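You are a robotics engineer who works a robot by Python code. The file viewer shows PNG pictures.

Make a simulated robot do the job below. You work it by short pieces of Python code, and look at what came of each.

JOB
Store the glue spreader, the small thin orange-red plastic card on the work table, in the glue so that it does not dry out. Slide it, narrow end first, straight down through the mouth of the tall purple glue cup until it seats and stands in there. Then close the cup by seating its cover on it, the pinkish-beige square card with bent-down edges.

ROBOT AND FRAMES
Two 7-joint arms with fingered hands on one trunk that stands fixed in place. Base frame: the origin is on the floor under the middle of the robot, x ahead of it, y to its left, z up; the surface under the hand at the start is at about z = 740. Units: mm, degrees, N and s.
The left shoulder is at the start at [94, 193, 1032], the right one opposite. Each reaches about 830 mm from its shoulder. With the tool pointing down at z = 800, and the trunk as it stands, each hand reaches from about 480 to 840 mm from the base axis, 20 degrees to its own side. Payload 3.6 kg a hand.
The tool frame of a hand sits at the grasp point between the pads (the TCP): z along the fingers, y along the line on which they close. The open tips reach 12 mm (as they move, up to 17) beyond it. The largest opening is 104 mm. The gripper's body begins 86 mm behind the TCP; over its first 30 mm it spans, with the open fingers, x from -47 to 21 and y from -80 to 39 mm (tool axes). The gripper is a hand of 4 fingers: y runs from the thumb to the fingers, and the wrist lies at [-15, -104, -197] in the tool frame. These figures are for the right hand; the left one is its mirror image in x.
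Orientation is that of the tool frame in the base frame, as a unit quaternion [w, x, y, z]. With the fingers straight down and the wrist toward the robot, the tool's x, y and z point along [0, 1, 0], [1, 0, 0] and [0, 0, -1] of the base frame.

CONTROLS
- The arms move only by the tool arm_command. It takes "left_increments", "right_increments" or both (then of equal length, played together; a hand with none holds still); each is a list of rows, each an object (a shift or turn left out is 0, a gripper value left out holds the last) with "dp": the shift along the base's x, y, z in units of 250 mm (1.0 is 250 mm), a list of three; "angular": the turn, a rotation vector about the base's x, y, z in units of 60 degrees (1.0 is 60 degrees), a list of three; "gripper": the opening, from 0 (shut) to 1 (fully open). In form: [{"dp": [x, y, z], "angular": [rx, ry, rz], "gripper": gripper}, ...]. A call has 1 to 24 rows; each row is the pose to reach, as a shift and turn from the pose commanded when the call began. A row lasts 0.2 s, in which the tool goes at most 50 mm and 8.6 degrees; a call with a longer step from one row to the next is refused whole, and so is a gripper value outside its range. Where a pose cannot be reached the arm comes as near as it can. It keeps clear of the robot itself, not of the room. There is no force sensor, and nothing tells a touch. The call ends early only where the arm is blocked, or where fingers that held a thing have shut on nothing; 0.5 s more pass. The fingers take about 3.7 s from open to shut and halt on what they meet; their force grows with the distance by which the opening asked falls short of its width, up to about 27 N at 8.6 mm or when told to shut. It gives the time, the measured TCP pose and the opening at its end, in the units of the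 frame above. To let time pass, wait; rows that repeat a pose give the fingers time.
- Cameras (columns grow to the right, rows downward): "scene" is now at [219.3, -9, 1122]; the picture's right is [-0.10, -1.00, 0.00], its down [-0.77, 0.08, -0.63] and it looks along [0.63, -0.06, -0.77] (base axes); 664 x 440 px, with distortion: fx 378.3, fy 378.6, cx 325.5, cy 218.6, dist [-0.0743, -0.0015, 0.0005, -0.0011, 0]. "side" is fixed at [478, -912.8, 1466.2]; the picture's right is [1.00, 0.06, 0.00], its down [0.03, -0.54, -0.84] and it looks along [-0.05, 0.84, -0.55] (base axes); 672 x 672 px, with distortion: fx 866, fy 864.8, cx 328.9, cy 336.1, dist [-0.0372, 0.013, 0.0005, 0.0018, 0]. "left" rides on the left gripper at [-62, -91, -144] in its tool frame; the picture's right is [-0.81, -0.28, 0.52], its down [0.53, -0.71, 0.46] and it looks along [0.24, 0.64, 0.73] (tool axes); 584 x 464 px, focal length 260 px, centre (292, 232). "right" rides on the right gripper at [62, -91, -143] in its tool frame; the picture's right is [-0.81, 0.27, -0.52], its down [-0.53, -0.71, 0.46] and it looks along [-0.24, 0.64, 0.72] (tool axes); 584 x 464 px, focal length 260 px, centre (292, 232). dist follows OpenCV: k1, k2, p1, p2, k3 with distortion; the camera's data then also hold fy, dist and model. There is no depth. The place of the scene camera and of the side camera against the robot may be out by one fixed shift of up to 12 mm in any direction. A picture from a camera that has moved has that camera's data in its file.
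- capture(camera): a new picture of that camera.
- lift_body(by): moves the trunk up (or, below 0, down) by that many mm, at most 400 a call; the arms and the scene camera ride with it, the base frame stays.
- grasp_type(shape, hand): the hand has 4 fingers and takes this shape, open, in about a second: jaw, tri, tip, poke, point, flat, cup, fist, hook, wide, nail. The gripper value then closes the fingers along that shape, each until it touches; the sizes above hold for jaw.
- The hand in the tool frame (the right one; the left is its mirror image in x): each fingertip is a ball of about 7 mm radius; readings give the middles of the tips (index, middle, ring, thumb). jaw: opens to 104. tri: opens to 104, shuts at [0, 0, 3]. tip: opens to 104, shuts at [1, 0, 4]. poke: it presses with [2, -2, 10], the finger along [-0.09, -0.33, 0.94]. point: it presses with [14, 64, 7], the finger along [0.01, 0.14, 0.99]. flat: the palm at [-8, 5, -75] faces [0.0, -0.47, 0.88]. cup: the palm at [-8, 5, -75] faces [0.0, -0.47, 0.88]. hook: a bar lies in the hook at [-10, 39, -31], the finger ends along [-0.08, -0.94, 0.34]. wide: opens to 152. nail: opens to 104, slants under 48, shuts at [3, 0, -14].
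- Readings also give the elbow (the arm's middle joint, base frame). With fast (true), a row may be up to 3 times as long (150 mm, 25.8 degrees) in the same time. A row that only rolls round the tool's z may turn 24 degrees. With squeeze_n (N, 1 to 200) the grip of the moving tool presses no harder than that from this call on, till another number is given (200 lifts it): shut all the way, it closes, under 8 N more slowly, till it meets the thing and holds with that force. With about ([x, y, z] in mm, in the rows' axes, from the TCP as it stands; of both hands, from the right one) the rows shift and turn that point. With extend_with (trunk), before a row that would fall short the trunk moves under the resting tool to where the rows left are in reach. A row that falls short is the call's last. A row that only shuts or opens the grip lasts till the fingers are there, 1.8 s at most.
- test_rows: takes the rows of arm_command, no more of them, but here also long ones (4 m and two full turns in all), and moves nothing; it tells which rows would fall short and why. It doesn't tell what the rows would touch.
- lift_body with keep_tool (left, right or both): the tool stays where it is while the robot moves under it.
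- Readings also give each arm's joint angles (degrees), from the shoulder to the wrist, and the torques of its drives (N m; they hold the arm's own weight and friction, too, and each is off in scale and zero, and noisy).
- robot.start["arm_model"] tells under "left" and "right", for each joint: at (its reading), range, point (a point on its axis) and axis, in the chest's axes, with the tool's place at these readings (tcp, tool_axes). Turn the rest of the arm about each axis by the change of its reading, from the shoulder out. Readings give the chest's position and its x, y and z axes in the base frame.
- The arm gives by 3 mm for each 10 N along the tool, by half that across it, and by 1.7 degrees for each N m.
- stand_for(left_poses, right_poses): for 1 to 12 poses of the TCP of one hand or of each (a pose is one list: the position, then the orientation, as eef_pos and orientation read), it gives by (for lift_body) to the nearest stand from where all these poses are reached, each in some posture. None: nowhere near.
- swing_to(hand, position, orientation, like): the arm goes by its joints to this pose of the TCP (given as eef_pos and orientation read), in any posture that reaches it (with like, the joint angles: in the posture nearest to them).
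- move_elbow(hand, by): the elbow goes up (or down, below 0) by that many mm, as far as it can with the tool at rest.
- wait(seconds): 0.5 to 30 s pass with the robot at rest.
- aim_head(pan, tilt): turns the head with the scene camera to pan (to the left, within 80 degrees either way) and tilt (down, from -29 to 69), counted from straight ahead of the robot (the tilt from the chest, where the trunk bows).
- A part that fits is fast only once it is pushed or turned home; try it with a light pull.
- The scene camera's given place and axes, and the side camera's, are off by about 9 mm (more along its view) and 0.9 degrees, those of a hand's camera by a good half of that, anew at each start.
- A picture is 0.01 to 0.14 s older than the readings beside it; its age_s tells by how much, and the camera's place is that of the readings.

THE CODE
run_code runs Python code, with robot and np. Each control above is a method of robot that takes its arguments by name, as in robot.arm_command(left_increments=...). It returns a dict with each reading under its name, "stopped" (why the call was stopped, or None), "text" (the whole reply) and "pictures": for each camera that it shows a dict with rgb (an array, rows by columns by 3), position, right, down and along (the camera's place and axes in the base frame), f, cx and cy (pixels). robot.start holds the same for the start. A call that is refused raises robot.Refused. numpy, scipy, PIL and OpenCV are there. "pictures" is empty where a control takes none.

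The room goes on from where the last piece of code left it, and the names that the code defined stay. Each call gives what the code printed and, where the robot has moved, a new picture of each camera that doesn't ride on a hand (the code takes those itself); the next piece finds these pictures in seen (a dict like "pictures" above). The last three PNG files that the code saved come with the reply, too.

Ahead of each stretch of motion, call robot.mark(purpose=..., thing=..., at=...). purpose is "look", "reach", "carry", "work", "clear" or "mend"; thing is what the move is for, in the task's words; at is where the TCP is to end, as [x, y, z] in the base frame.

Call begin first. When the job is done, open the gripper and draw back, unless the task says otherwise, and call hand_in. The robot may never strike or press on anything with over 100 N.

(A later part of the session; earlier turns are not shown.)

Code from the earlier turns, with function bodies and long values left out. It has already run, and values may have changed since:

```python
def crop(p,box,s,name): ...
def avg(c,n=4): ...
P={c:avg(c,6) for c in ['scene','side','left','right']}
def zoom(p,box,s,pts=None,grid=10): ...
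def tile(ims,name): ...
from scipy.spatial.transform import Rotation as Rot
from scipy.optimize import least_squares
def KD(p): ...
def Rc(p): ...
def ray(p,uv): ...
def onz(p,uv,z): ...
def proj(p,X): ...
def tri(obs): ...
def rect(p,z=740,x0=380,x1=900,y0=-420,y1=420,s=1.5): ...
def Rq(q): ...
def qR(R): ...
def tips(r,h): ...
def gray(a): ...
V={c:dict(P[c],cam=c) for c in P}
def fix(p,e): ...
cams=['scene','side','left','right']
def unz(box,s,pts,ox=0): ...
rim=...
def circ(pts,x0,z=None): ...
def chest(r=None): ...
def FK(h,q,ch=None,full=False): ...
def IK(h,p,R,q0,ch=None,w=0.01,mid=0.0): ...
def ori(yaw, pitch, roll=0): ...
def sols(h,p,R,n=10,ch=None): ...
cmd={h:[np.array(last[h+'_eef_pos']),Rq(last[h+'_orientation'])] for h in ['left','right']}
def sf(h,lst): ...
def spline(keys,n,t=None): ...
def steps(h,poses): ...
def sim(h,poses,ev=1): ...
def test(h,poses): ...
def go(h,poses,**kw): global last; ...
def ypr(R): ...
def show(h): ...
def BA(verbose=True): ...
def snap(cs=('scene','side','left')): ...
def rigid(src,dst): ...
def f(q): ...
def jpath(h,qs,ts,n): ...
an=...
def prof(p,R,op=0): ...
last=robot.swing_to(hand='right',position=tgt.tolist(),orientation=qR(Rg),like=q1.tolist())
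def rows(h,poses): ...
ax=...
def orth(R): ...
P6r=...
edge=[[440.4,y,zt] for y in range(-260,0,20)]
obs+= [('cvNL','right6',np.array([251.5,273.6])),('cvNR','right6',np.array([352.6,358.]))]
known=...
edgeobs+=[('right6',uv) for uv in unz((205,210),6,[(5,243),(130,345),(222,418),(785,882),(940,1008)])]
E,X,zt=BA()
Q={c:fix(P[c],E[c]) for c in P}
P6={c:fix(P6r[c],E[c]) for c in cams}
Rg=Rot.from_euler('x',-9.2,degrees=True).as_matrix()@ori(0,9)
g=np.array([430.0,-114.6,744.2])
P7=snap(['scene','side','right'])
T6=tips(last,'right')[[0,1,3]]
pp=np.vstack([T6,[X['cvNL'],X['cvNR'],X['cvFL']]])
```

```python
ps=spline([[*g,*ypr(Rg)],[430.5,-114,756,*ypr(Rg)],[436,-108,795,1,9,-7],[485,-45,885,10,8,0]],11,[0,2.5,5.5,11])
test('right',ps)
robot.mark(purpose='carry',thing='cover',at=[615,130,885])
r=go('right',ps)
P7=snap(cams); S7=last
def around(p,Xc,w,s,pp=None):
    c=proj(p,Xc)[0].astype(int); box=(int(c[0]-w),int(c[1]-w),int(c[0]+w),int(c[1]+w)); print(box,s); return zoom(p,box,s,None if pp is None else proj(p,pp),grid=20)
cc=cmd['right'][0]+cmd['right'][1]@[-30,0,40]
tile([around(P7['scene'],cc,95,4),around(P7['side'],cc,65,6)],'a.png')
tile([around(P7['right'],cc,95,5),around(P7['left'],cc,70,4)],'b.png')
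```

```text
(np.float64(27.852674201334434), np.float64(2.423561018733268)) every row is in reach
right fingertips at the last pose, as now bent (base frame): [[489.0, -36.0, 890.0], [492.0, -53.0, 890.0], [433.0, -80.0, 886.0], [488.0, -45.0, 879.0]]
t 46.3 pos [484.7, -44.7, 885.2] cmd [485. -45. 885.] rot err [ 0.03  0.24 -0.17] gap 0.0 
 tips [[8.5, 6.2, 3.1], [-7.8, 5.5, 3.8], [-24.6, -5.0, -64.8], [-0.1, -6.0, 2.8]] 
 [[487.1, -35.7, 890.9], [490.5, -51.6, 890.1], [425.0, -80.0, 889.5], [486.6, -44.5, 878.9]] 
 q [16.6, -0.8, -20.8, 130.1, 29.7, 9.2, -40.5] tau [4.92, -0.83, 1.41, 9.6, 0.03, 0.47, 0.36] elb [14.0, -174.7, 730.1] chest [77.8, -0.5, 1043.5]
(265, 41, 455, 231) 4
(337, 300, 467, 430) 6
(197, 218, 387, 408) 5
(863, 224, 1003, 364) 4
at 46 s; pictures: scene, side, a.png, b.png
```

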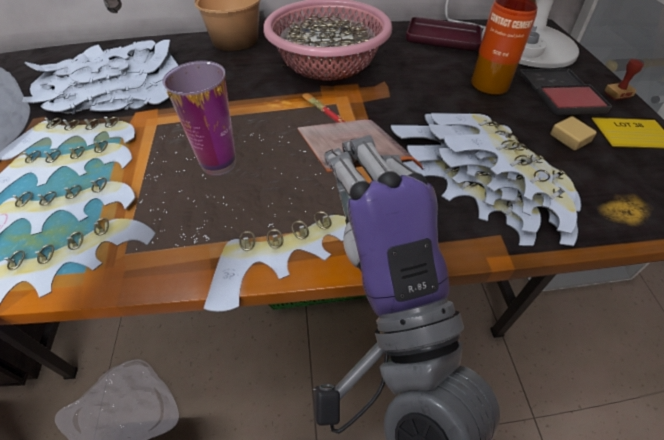

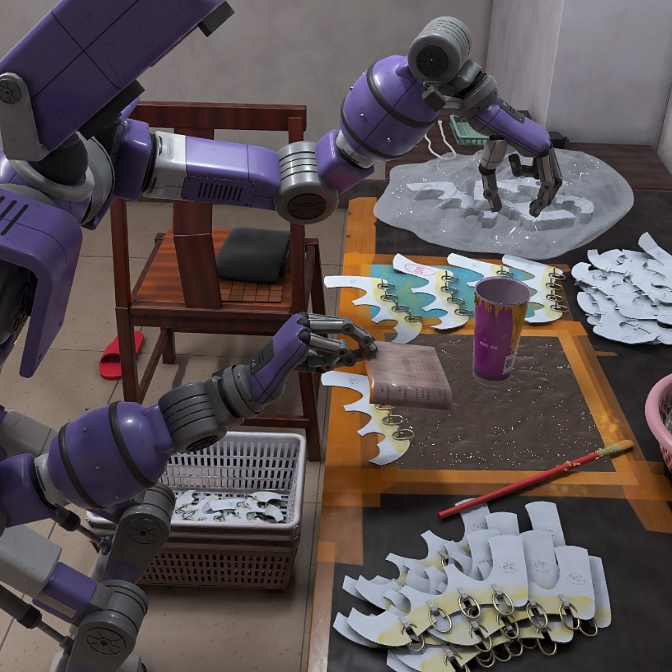

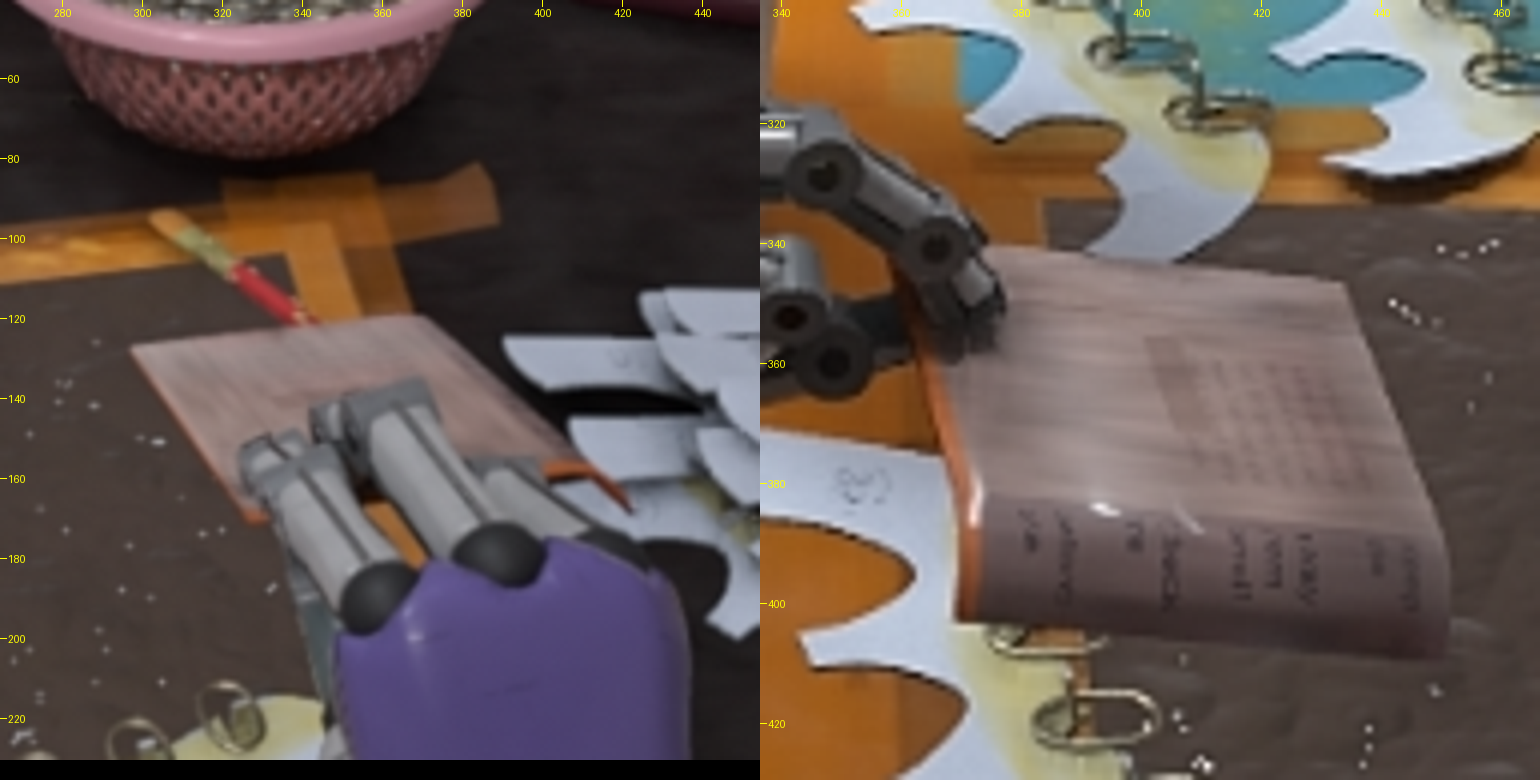

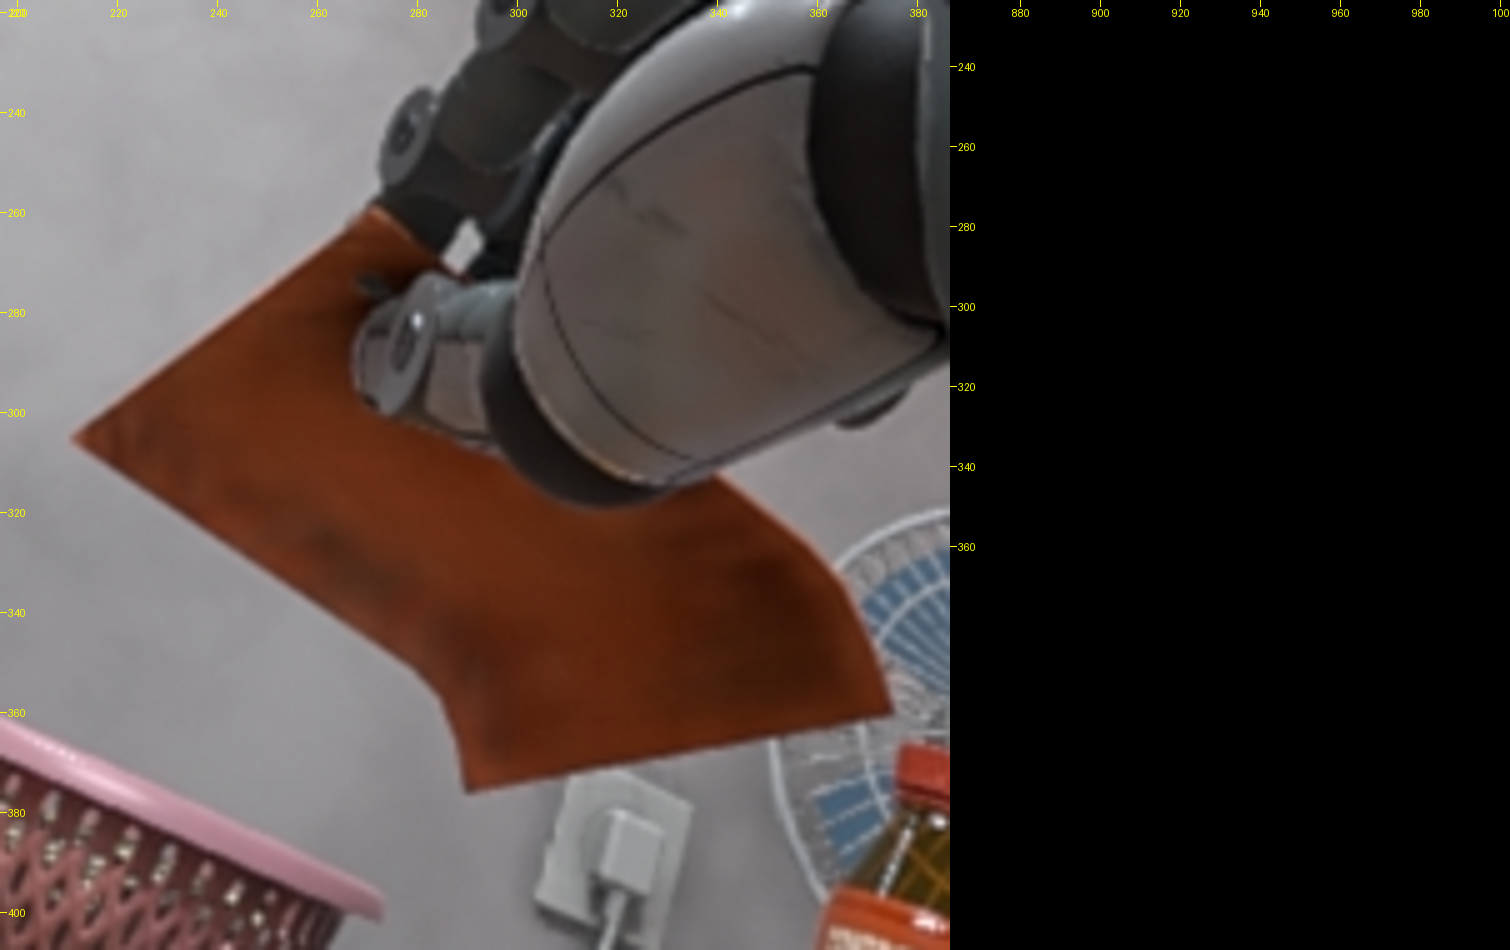

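```python
Rr=Rq(last['right_orientation']); pr=np.array(last['right_eef_pos'])
s_=unz((265,41),4,[(130,349),(247,525),(636,514)]); d_=unz((337,300),6,[(1345,283),(955,621),(1446,660)],760); r_=unz((197,218),5,[(69,438),(374,204),(894,715),(466,795)])
FL=tri([(P7['scene'],s_[0]),(P7['side'],d_[0]),(P7['right'],r_[0])]); NL=tri([(P7['scene'],s_[1]),(P7['right'],r_[1])]); NR=tri([(P7['scene'],s_[2]),(P7['side'],d_[1]),(P7['right'],r_[2])]); FR=tri([(P7['side'],d_[2]),(P7['right'],r_[3])])
print(FL,NL,NR,FR)
# cover frame: origin NL, x to far, y to left, z flat normal
CV=np.array([[100.5,0,0],[0,0,0],[0,-100,-16],[100.5,-100,-16.]])
def fitcv(o,R0,t0):
    def r(x): return np.concatenate([proj(p,Rot.from_rotvec(x[:3]).apply(CV[i])+x[3:])[0]-uv for p,i,uv in o])
    s=least_squares(r,np.r_[Rot.from_matrix(R0).as_rotvec(),t0]); print('px',np.abs(s.fun).max()); return Rot.from_rotvec(s.x[:3]).as_matrix(),s.x[3:]
Rcv,tcv=rigid(CV,[FL[0],NL[0],NR[0],FR[0]])
Rcv,tcv=fitcv([(P7['scene'],i,s_[i]) for i in range(3)]+[(P7['side'],i,u_) for i,u_ in zip([0,2,3],d_)]+[(P7['right'],i,r_[i]) for i in range(4)],Rcv,tcv)
print('world ypr',Rot.from_matrix(Rcv).as_euler('ZYX',degrees=True),'tips in cover',(tips(last,'right')-tcv)@Rcv)
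for xx,pts in [(100.5,[(69,438),(200,527),(320,604),(410,667),(440,697),(457,745),(466,795)]),(0,[(374,204),(470,277),(720,472),(805,540),(845,585),(878,655),(894,715)])]:
    for uv in unz((197,218),5,pts):
        o,d=ray(P7['right'],uv); o=(o-tcv)@Rcv; d=d@Rcv; print((o+d*(xx-o[0])/d[0])[1:],end=' ')
    print()
Rct=Rr.T@Rcv; tct=Rr.T@(tcv-pr)
```

```text
(array([569.86,  -4.53, 865.58]), [np.float64(1.1), np.float64(0.7), np.float64(0.8)]) (array([472.26, -27.46, 888.39]), [np.float64(0.5), np.float64(0.5)]) (array([ 491.45, -124.71,  865.04]), [np.float64(0.7), np.float64(0.5), np.float64(0.5)]) (array([ 586.95, -100.36,  842.19]), [np.float64(0.7), np.float64(0.7)])
px 1.1500535905874472
world ypr [13.73 13.07  4.69] tips in cover [[ 10.43 -10.69   5.92]
 [ 10.11 -27.01   6.35]
 [-58.31 -40.36  -9.11]
 [ 10.6  -20.1   -5.67]]
[ 0.34 -0.89] [-29.01  -1.43] [-57.07  -1.22] [-79.58  -1.93] [-87.87  -3.65] [-94.57  -9.65] [-99.54 -16.62] 
[0.47 0.59] [-15.93   0.55] [-62.6   -0.28] [-79.86  -0.84] [-88.47  -3.02] [-96.05  -9.53] [-99.94 -16.16]
at 46 s; pictures: none, as the robot has not moved
```

```python
cup=np.array([666.3,114.8,883.1])
Rp=ori(15,5,-4.5); Rw=Rp@Rct; e_=Rot.from_matrix(Rw).as_euler('ZYX',degrees=True); print(e_)
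Rlev=Rot.from_euler('z',e_[0],degrees=True).as_matrix()
pin=Rct.T@(np.array([0,0,3.2])-tct); print(pin)
place=cup+Rlev@(np.array([pin[0],pin[1],0.8])-[51.3,-45,0])-Rp@[0,0,3.2]; print(place,'wrist',place+Rp@[-15,-104,-197])
ps=spline([[485,-45,885,10,8,0],[530,20,930,13,6,-3],[590,100,932,15,5,-4.5],[place[0],place[1],912,15,5,-4.5]],11,[0,3.5,7.5,11])
for p,R_,_ in ps:
    c=p+(CV@Rct.T+tct)@R_.T; print(p.round(),c[[0,3],2].round(),np.hypot(*(c[[0,3],:2]-cup[:2]).T).round())
sim('right',ps+[(place,Rp)],3)
t=robot.test_rows(right_increments=rows('right',ps+[(place,Rp)]))['text']; print(t)
```

```text
[18.44 10.14 -0.15]
[ 10.49 -19.6    0.32]
[616.47 125.17 884.18] wrist [424.26  49.73 799.24]
[497. -27. 903.] [885. 863.] [132. 207.]
[510.  -8. 919.] [901. 881.] [109. 184.]
[523.  10. 928.] [911. 892.] [ 85. 161.]
[537.  30. 930.] [913. 896.] [ 61. 137.]
[554.  53. 931.] [914. 898.] [ 35. 112.]
[570.  75. 932.] [915. 899.] [17. 90.]
[584.  94. 932.] [915. 900.] [26. 75.]
[595. 105. 931.] [915. 899.] [39. 70.]
[604. 115. 927.] [911. 895.] [51. 68.]
[611. 122. 920.] [904. 888.] [60. 69.]
[616. 125. 912.] [896. 880.] [66. 71.]
3 [523.  10. 928.] [ 27. -10. -24. 126.  27.   1. -44.] 0.0 [  73. -129.  726.  325.  -54.  847.]
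6 [570.  75. 932.] [ 38. -15. -27. 111.  25.   4. -46.] 0.0 [ 130. -100.  735.  377.    2.  847.]
9 [604. 115. 927.] [ 46. -18. -27.  98.  26.   9. -48.] 0.0 [167. -83. 747. 411.  39. 842.]
12 [616. 125. 884.] [ 49. -14. -30.  88.  29.  20. -46.] 0.0 [ 182. -101.  746.  424.   50.  799.]
every row is in reach
right fingertips at the last pose, as now bent (base frame): [[618.0, 135.0, 889.0], [624.0, 119.0, 889.0], [561.0, 84.0, 887.0], [620.0, 125.0, 878.0]]
at 46 s; pictures: scene, side
```

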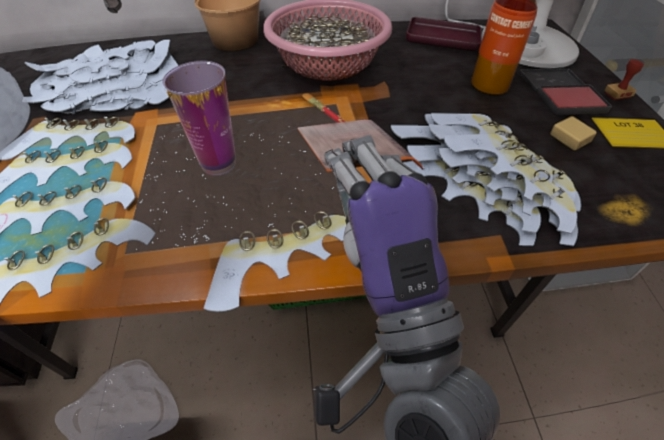

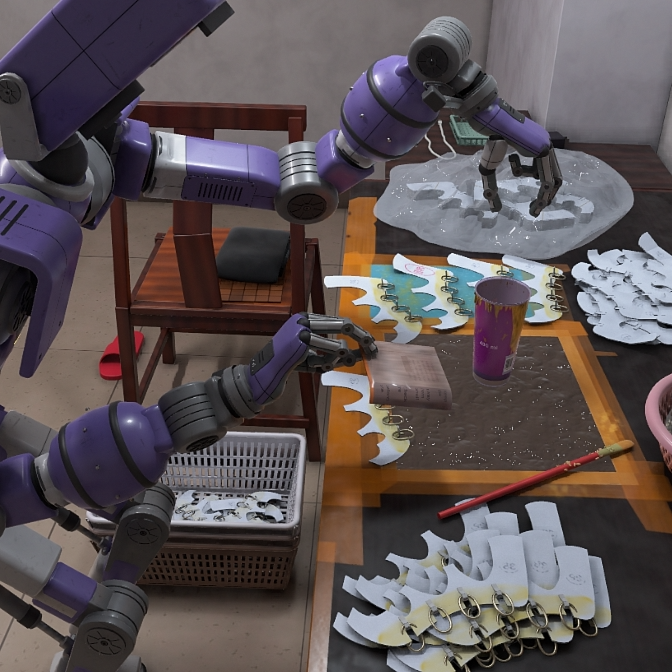

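```python
robot.mark(purpose='carry',thing='cover',at=place.tolist())
r=go('right',ps)
P8=snap(cams)
def cvw(p,R_): return p+(CV@Rct.T+tct)@R_.T
RIM=np.c_[cup[0]+38.8*np.cos(an),cup[1]+38.8*np.sin(an),an*0+cup[2]]
pp=np.vstack([cvw(*cmd['right']),RIM]); cc=cup+[0,0,12]
tile([around(P8['scene'],cc,75,5,pp),around(P8['side'],cc,65,6,pp)],'a.png')
tile([around(P8['right'],cc,100,4,pp),around(P8['left'],cc,100,4,pp)],'b.png')
```

```text
t 49.0 pos [618.2, 124.3, 911.0] cmd [616.47 125.17 912.  ] rot err [-0.1  -0.08 -0.05] gap 0.0 
 tips [[9.2, 6.3, 4.0], [-8.4, 4.2, 2.9], [-25.5, -3.5, -65.0], [-0.1, -6.0, 2.8]] 
 [[620.0, 134.8, 916.2], [623.5, 117.4, 915.6], [562.1, 82.7, 915.2], [620.5, 124.3, 904.8]] 
 q [54.9, -7.7, -38.8, 91.8, 63.4, 23.2, -72.9] tau [14.81, -5.8, 2.63, 9.31, -0.27, 0.12, 0.32] elb [215.7, -132.2, 747.1] chest [77.8, -0.5, 1044.0]
(116, -8, 266, 142) 5
(439, 217, 569, 347) 6
(173, 227, 373, 427) 4
(292, 197, 492, 397) 4
at 49 s; pictures: scene, side, a.png, b.png
```

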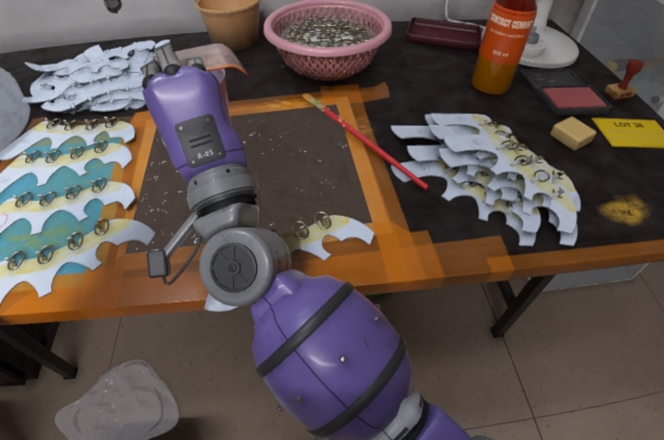

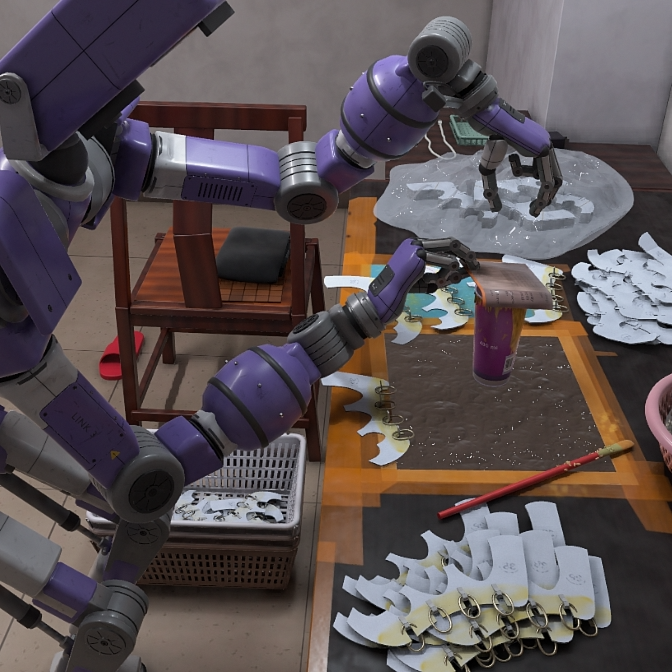

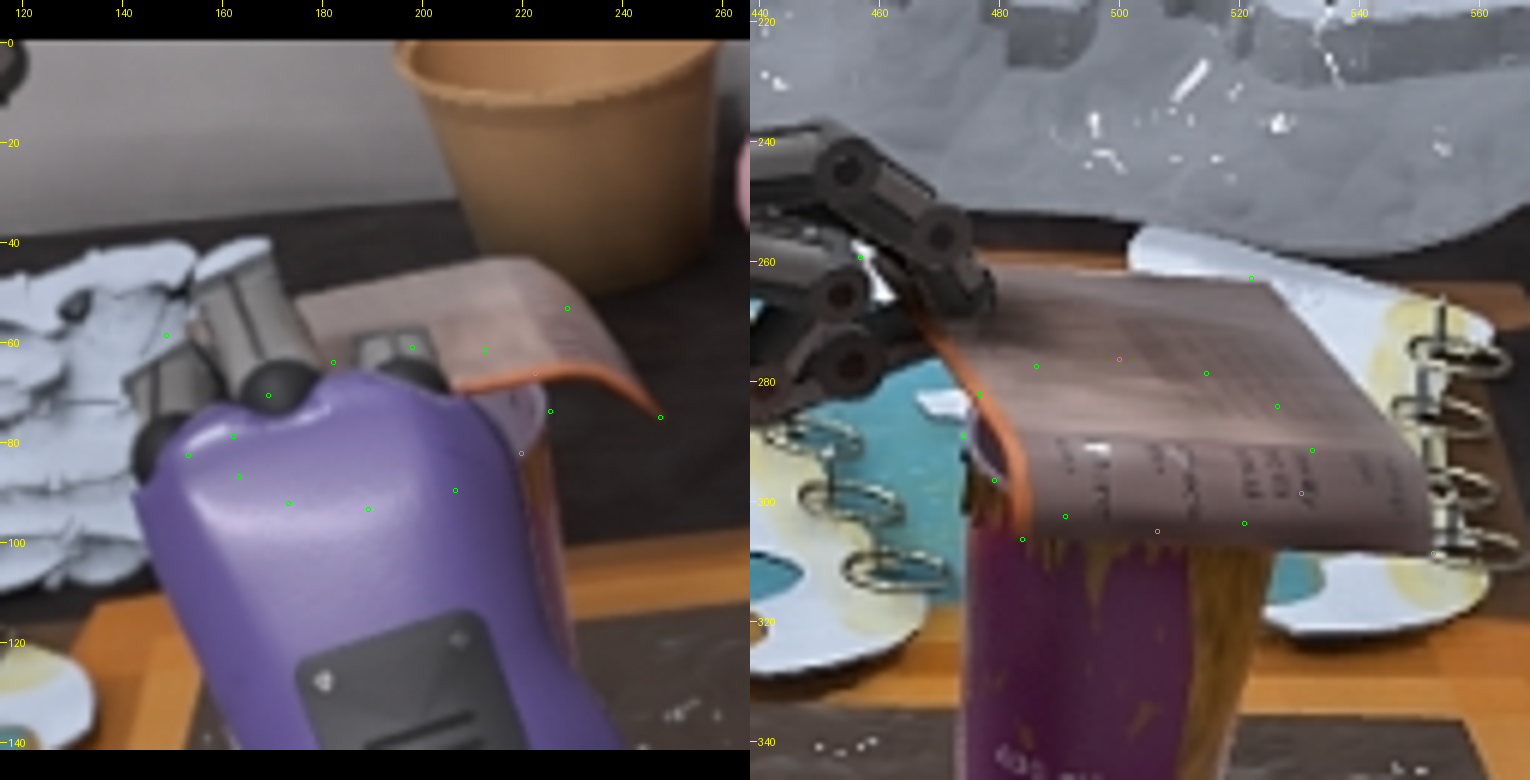

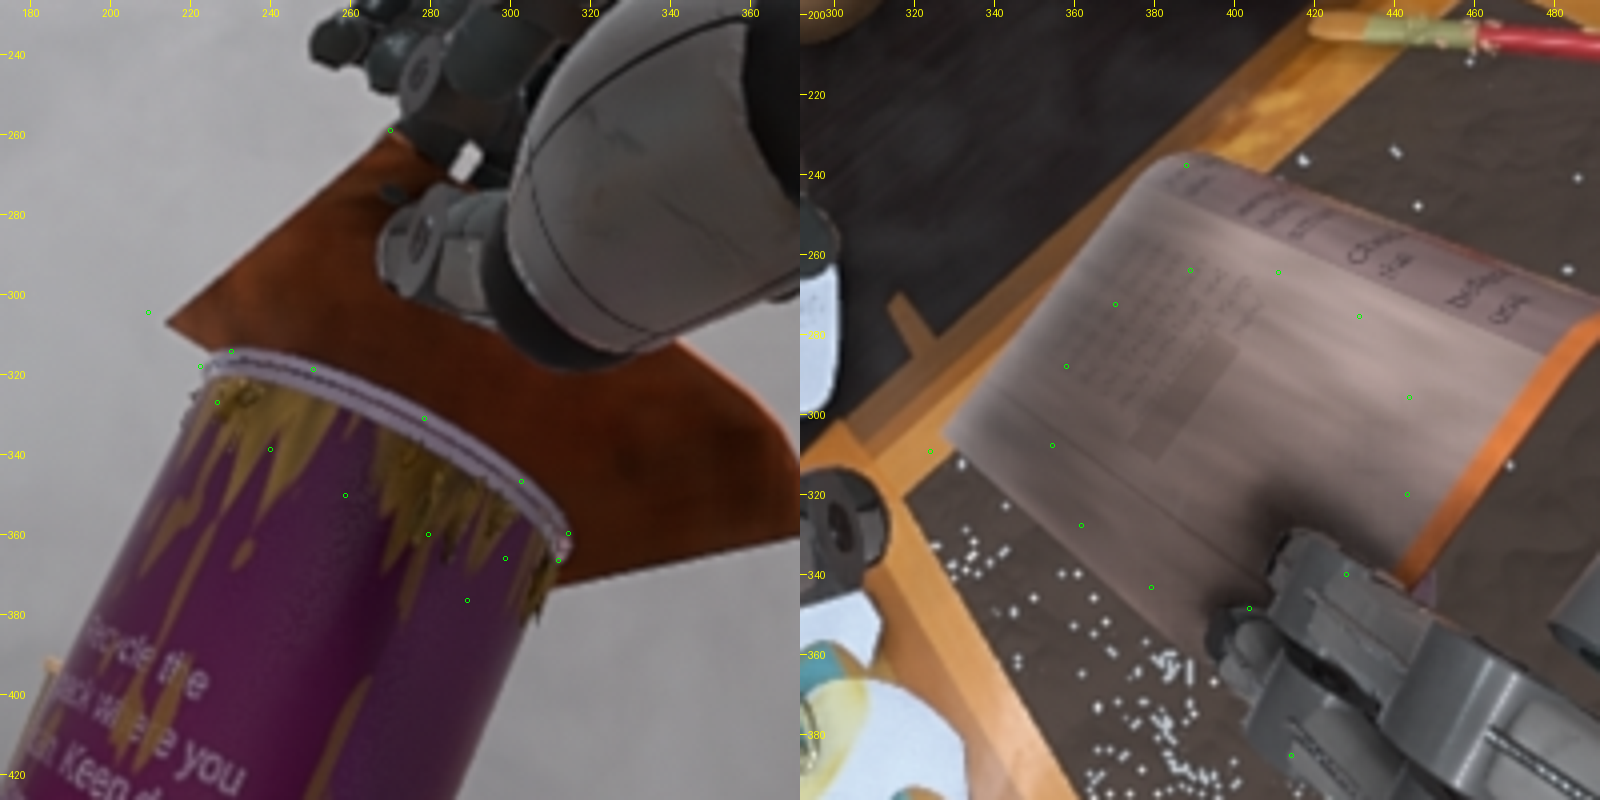

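```python
o8=[(P8['scene'],2,unz((116,-8),5,[(660,418)])[0])]+[(P8['side'],i,u_) for i,u_ in zip([0,2,3],unz((439,217),6,[(1266,282),(1022,540),(1433,555)],750))]+[(P8['right'],i,u_) for i,u_ in zip([0,1],unz((173,227),4,[(164,323),(391,132)]))]+[(P8['left'],0,unz((292,197),4,[(939,433)],800)[0])]
Rcv,tcv=fitcv(o8,cmd['right'][1]@Rct,cvw(*cmd['right'])[1])
print(Rot.from_matrix(Rcv).as_euler('ZYX',degrees=True),tcv,cvw(*cmd['right'])[1])
Q['r8']=P8['right']
print(circ({'l5':unz((342,251),8,[(126,450),(170,280),(300,150),(480,109),(680,170),(800,310),(850,480),(790,650),(650,755),(500,785),(300,735),(160,590)])},[665,114,38,883],883))
Q['l5']=P8['left']
print(circ({'l5':unz((342,251),8,[(126,450),(170,280),(300,150),(480,109),(680,170),(800,310),(850,480),(790,650),(650,755),(500,785),(300,735),(160,590)])},[665,114,38,883],883))
e_=Rot.from_matrix(Rcv).as_euler('ZYX',degrees=True); Rlev=Rot.from_euler('z',e_[0],degrees=True).as_matrix()
pw=(cmd['right'][0]+np.array(last['right_eef_pos']))/2+Rp@[0,0,3.2]; pin=(pw-tcv)@Rcv
print('pin',pin,'cup centre in levelled cover',(cup-pw)@Rlev+pin,'thumb to axis',np.linalg.norm((pw+Rp@[0,-6,-.4]-cup)[:2]))
T,RT,pts,ax=FK('right',last['right_joint angles'],full=True); print(pts[5],ax[5],ax[4])
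```

```text
px 1.0175883923309925
[16.44 10.11 -0.58] [605.13 141.08 913.63] [603.49 141.29 913.2 ]
Traceback (most recent call last):
  File "code43", line 6, in <module>
    print(circ({'l5':unz((342,251),8,[(126,450),(170,280),(300,150),(480,109),(680,170),(800,310),(850,480),(790,650),(650,755),(500,785),(300,735),(160,590)])},[665,114,38,883],883))
          ~~~~^^^^^^^^^^^^^^^^^^^^^^^^^^^^^^^^^^^^^^^^^^^^^^^^^^^^^^^^^^^^^^^^^^^^^^^^^^^^^^^^^^^^^^^^^^^^^^^^^^^^^^^^^^^^^^^^^^^^^^^^^^^^^^^^^^^^^^^^^^^^^^^^^^^^^^^^^^^^^^^^^^^^^^^^
  File "code6", line 16, in circ
    s=least_squares(r,x0); return s.x,np.std(s.fun)
  File "code6", line 15, in r
    return [np.linalg.norm(onz(Q[c],uv,zz)[:2]-x[:2])-x[2] for c in pts for uv in pts[c]]
                               ~^^^
KeyError: 'l5'
at 49 s; pictures: none, as the robot has not moved
```

```python
Q['l5']=P8['left']
print(circ({'l5':unz((342,251),8,[(126,450),(170,280),(300,150),(480,109),(680,170),(800,310),(850,480),(790,650),(650,755),(500,785),(300,735),(160,590)])},[665,114,38,883],883))
e_=Rot.from_matrix(Rcv).as_euler('ZYX',degrees=True); Rlev=Rot.from_euler('z',e_[0],degrees=True).as_matrix()
pw=(cmd['right'][0]+np.array(last['right_eef_pos']))/2+Rp@[0,0,3.2]; pin=(pw-tcv)@Rcv
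print('pin',pin,'cup centre in levelled cover',(cup-pw)@Rlev+pin,'thumb to axis',np.linalg.norm((pw+Rp@[0,-6,-.4]-cup)[:2]))
T,RT,pts,ax=FK('right',last['right_joint angles'],full=True); print(pts[5],ax[5],ax[4])
print('camera body',tri([(P8['scene'],(157,265)),(P8['side'],proj(P8['side'],P8['right']['position'])[0])]),P8['right']['position'])
```

```text
(array([664.53, 113.81,  38.17, 883.  ]), np.float64(0.34921016557500534))
pin [ 10.53 -19.21  -0.77] cup centre in levelled cover [ 51.49 -42.51 -28.89] thumb to axis 47.72506797148972
[425.52  48.79 824.97] [ 0.58 -0.21 -0.78] [0.7  0.62 0.36]
camera body (array([449.89, 146.02, 816.65]), [np.float64(10.1), np.float64(10.1)]) [456.79 134.17 832.76]
at 49 s; pictures: none, as the robot has not moved
```

```python
print([(L,proj(P8['scene'],pts[5]-L*ax[5])[0].round()) for L in (25,30,35,40)])
place=np.r_[cmd['right'][0][:2],0]+Rlev@[-1.0,2.0,0]+[0,0,886]; print(place)
Rp=ori(15,6,-4.2)
ps=[([place[0],place[1],z],Rp) for z in (904,898,893,889,886)]
robot.mark(purpose='carry',thing='cover',at=place.tolist())
r=go('right',ps)
P9=snap(cams); cc=cup
tile([around(P9['scene'],cc,75,5,RIM),around(P9['side'],cc,65,6,RIM)],'a.png')
tile([around(P9['right'],cc,110,4,RIM),around(P9['left'],cc,90,4,RIM)],'b.png')
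```

```text
[(25, array([239., 266.])), (30, array([236., 267.])), (35, array([234., 267.])), (40, array([232., 268.]))]
[614.95 126.8  886.  ]
t 50.3 pos [616.0, 126.0, 885.5] cmd [614.95 126.8  886.  ] rot err [ 0.04 -0.11  0.22] gap 0.0 
 tips [[10.0, 5.9, 3.5], [-8.4, 4.2, 2.9], [-25.5, -3.5, -65.0], [-0.3, -7.1, 3.3]] 
 [[617.1, 137.1, 890.3], [621.4, 119.1, 890.0], [560.2, 84.2, 890.5], [618.7, 125.9, 878.1]] 
 q [58.4, -2.2, -46.7, 89.2, 71.1, 32.1, -73.5] tau [16.3, -3.92, 3.29, 8.93, -0.22, 0.15, 0.23] elb [232.0, -160.2, 754.7] chest [77.9, -0.5, 1043.7]
(118, 0, 268, 150) 5
(438, 225, 568, 355) 6
(172, 203, 392, 423) 4
(305, 212, 485, 392) 4
at 50 s; pictures: scene, side, a.png, b.png
```

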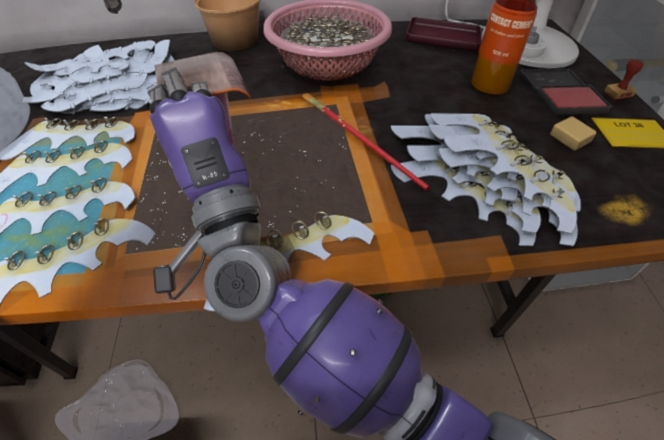

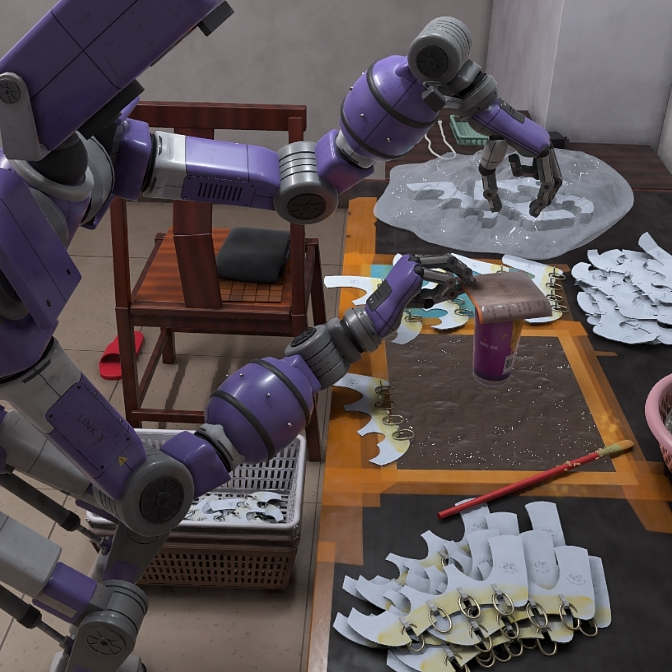

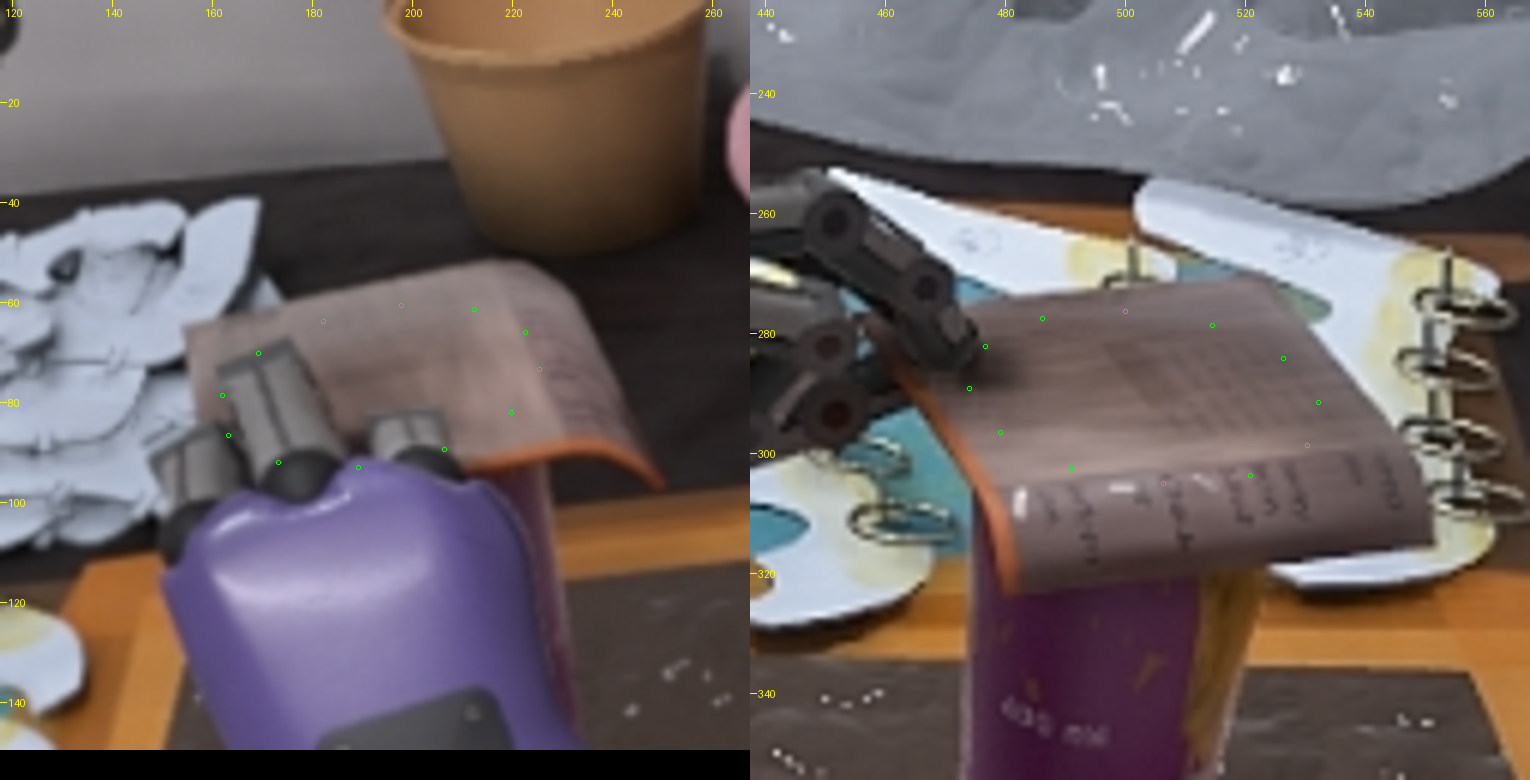

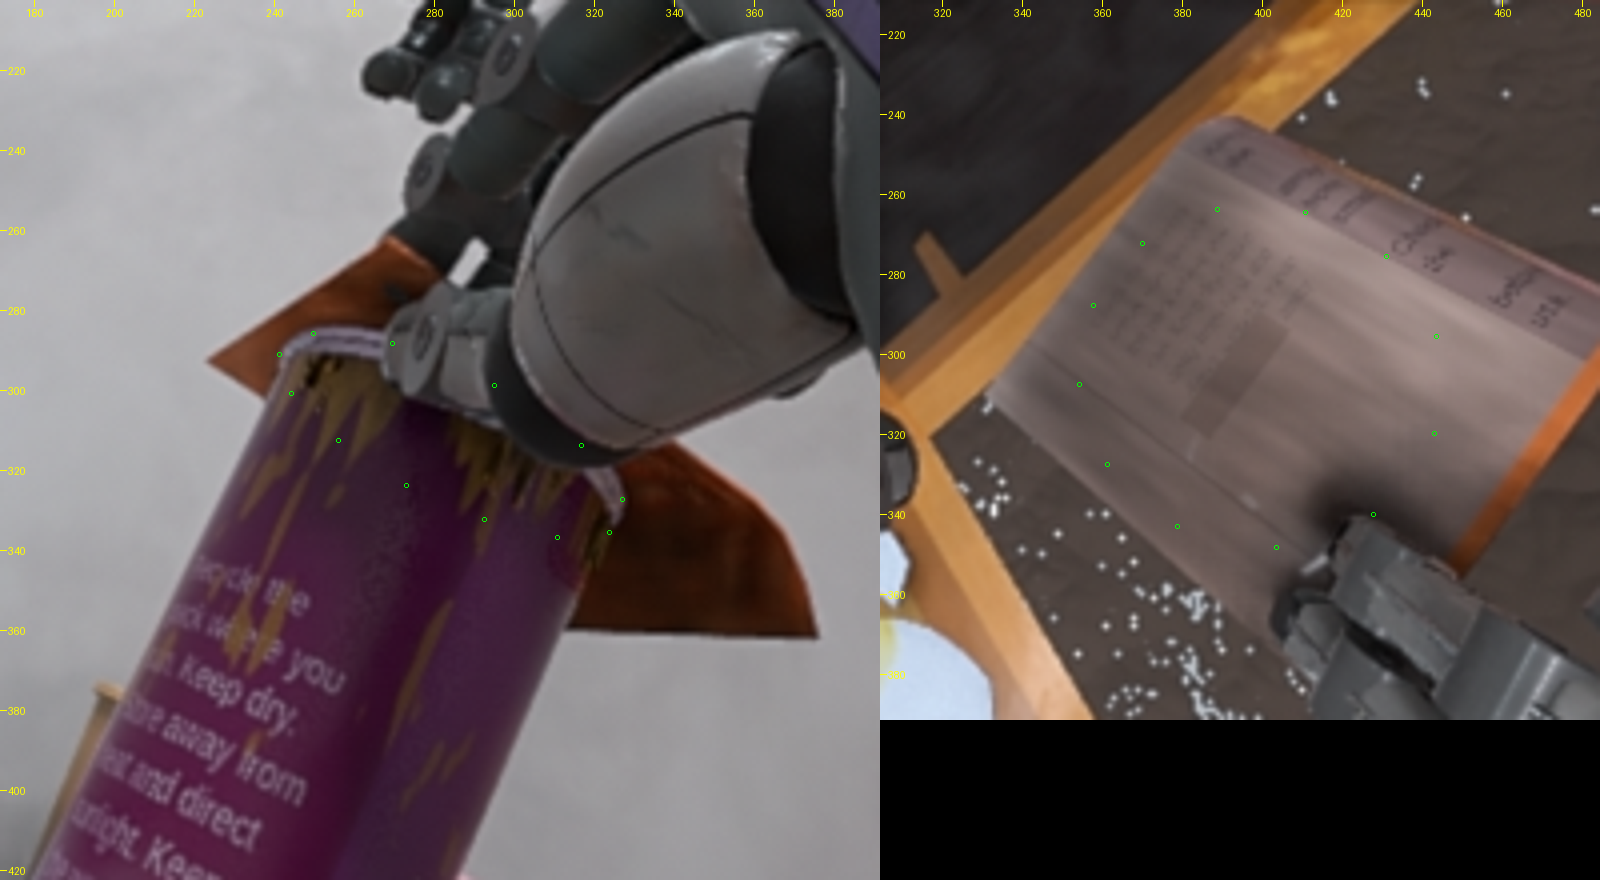

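```python
o9=[(P9['scene'],i,u_) for i,u_ in zip([0,2],unz((118,0),5,[(183,328),(666,489)]))]+[(P9['side'],i,u_) for i,u_ in zip([0,2,3],unz((438,225),6,[(1260,277),(1003,596),(1434,543)],750))]+[(P9['right'],i,u_) for i,u_ in zip([0,1,2],unz((172,203),4,[(205,361),(390,235),(820,639)]))]+[(P9['left'],0,unz((305,212),4,[(987,390)],880)[0])]
Rcv,tcv=fitcv(o9,Rlev,tcv-[0,0,28]); e_=Rot.from_matrix(Rcv).as_euler('ZYX',degrees=True); cc_=(cup-tcv)@Rcv; print(e_,tcv,cc_)
if abs(e_[1])<3 and abs(e_[2])<3 and np.hypot(cc_[0]-50.5,cc_[1]+45)<3.5:
    back=-np.array([np.cos(np.radians(15)),np.sin(np.radians(15)),0])
    robot.mark(purpose='clear',thing='cover',at=(place+45*back).tolist())
    r=go('right',[(place-[0,0,1],Rp,0),(place-[0,0,1],Rp,14),(place-[0,0,1]+3*back,Rp,19),(place-[0,0,1]+14*back,Rp,24),(place+30*back,Rp,29),(place+45*back,Rp,34)][1:])
    P10=snap(cams)
    tile([around(P10['scene'],cc,75,5,RIM),around(P10['side'],cc,65,6,RIM)],'a.png')
    tile([around(P10['right'],cc,90,5,RIM),around(P10['left'],cc+[0,-10,0],100,3.5,RIM)],'b.png')
```

```text
px 1.4198272464403772
[15.79  0.64 -0.82] [602.19 142.59 886.03] [ 54.16 -44.14  -2.96]
at 50 s; pictures: none, as the robot has not moved
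```

```python
back=-np.array([np.cos(np.radians(15)),np.sin(np.radians(15)),0])
place=place-2.2*back+[0,0.3,-1.2]
robot.mark(purpose='carry',thing='cover',at=place.tolist())
r=go('right',[(place,Rp)])
robot.mark(purpose='clear',thing='cover',at=(place+45*back).tolist())
r=go('right',[(place,Rp,14),(place+3*back,Rp,19),(place+14*back,Rp,24),(place+30*back+[0,0,1],Rp,29),(place+45*back+[0,0,2],Rp,34)])
P10=snap(cams)
tile([around(P10['scene'],cc,75,5,RIM),around(P10['side'],cc,65,6,RIM)],'a.png')
tile([around(P10['right'],cc,90,5,RIM),around(P10['left'],cc+[-10,0,0],100,3.5,RIM)],'b.png')
```

```text
t 50.8 pos [619.5, 126.0, 884.8] cmd [617.07 127.67 884.8 ] rot err [-0.06 -0.24  0.23] gap 0.0 
 tips [[8.2, 6.1, 2.9], [-9.7, 3.2, 3.5], [-25.5, -3.5, -65.0], [-0.3, -7.1, 3.3]] 
 [[620.5, 135.2, 889.9], [625.7, 117.9, 888.3], [563.7, 84.2, 889.8], [622.2, 125.9, 877.4]] 
 q [59.6, -1.6, -47.9, 88.5, 72.4, 33.4, -73.6] tau [16.3, -3.07, 3.22, 8.03, -0.14, 0.15, 0.24] elb [235.2, -162.4, 755.2] chest [77.9, -0.6, 1043.7]
t 53.0 pos [573.5, 116.0, 886.4] cmd [573.6  116.02 886.8 ] rot err [ 0.02 -0.    0.1 ] gap 33.3 
 tips [[8.4, 23.8, 4.1], [-8.6, 23.9, 4.3], [-24.6, -7.1, -56.3], [0.3, -25.3, 3.1]] 
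 [[577.1, 127.5, 909.0], [581.9, 111.2, 910.3], [525.4, 77.1, 887.0], [574.3, 114.6, 861.0]] 
 q [51.5, 0.1, -47.1, 99.1, 73.5, 31.1, -80.4] tau [14.29, -3.2, 2.39, 8.48, -0.41, 0.19, 0.33] elb [194.3, -173.0, 738.2] chest [77.7, -0.5, 1043.8]
(118, 1, 268, 151) 5
(438, 225, 568, 355) 6
(173, 229, 353, 409) 5
(303, 210, 503, 410) 3.5
at 53 s; pictures: scene, side, a.png, b.png
```

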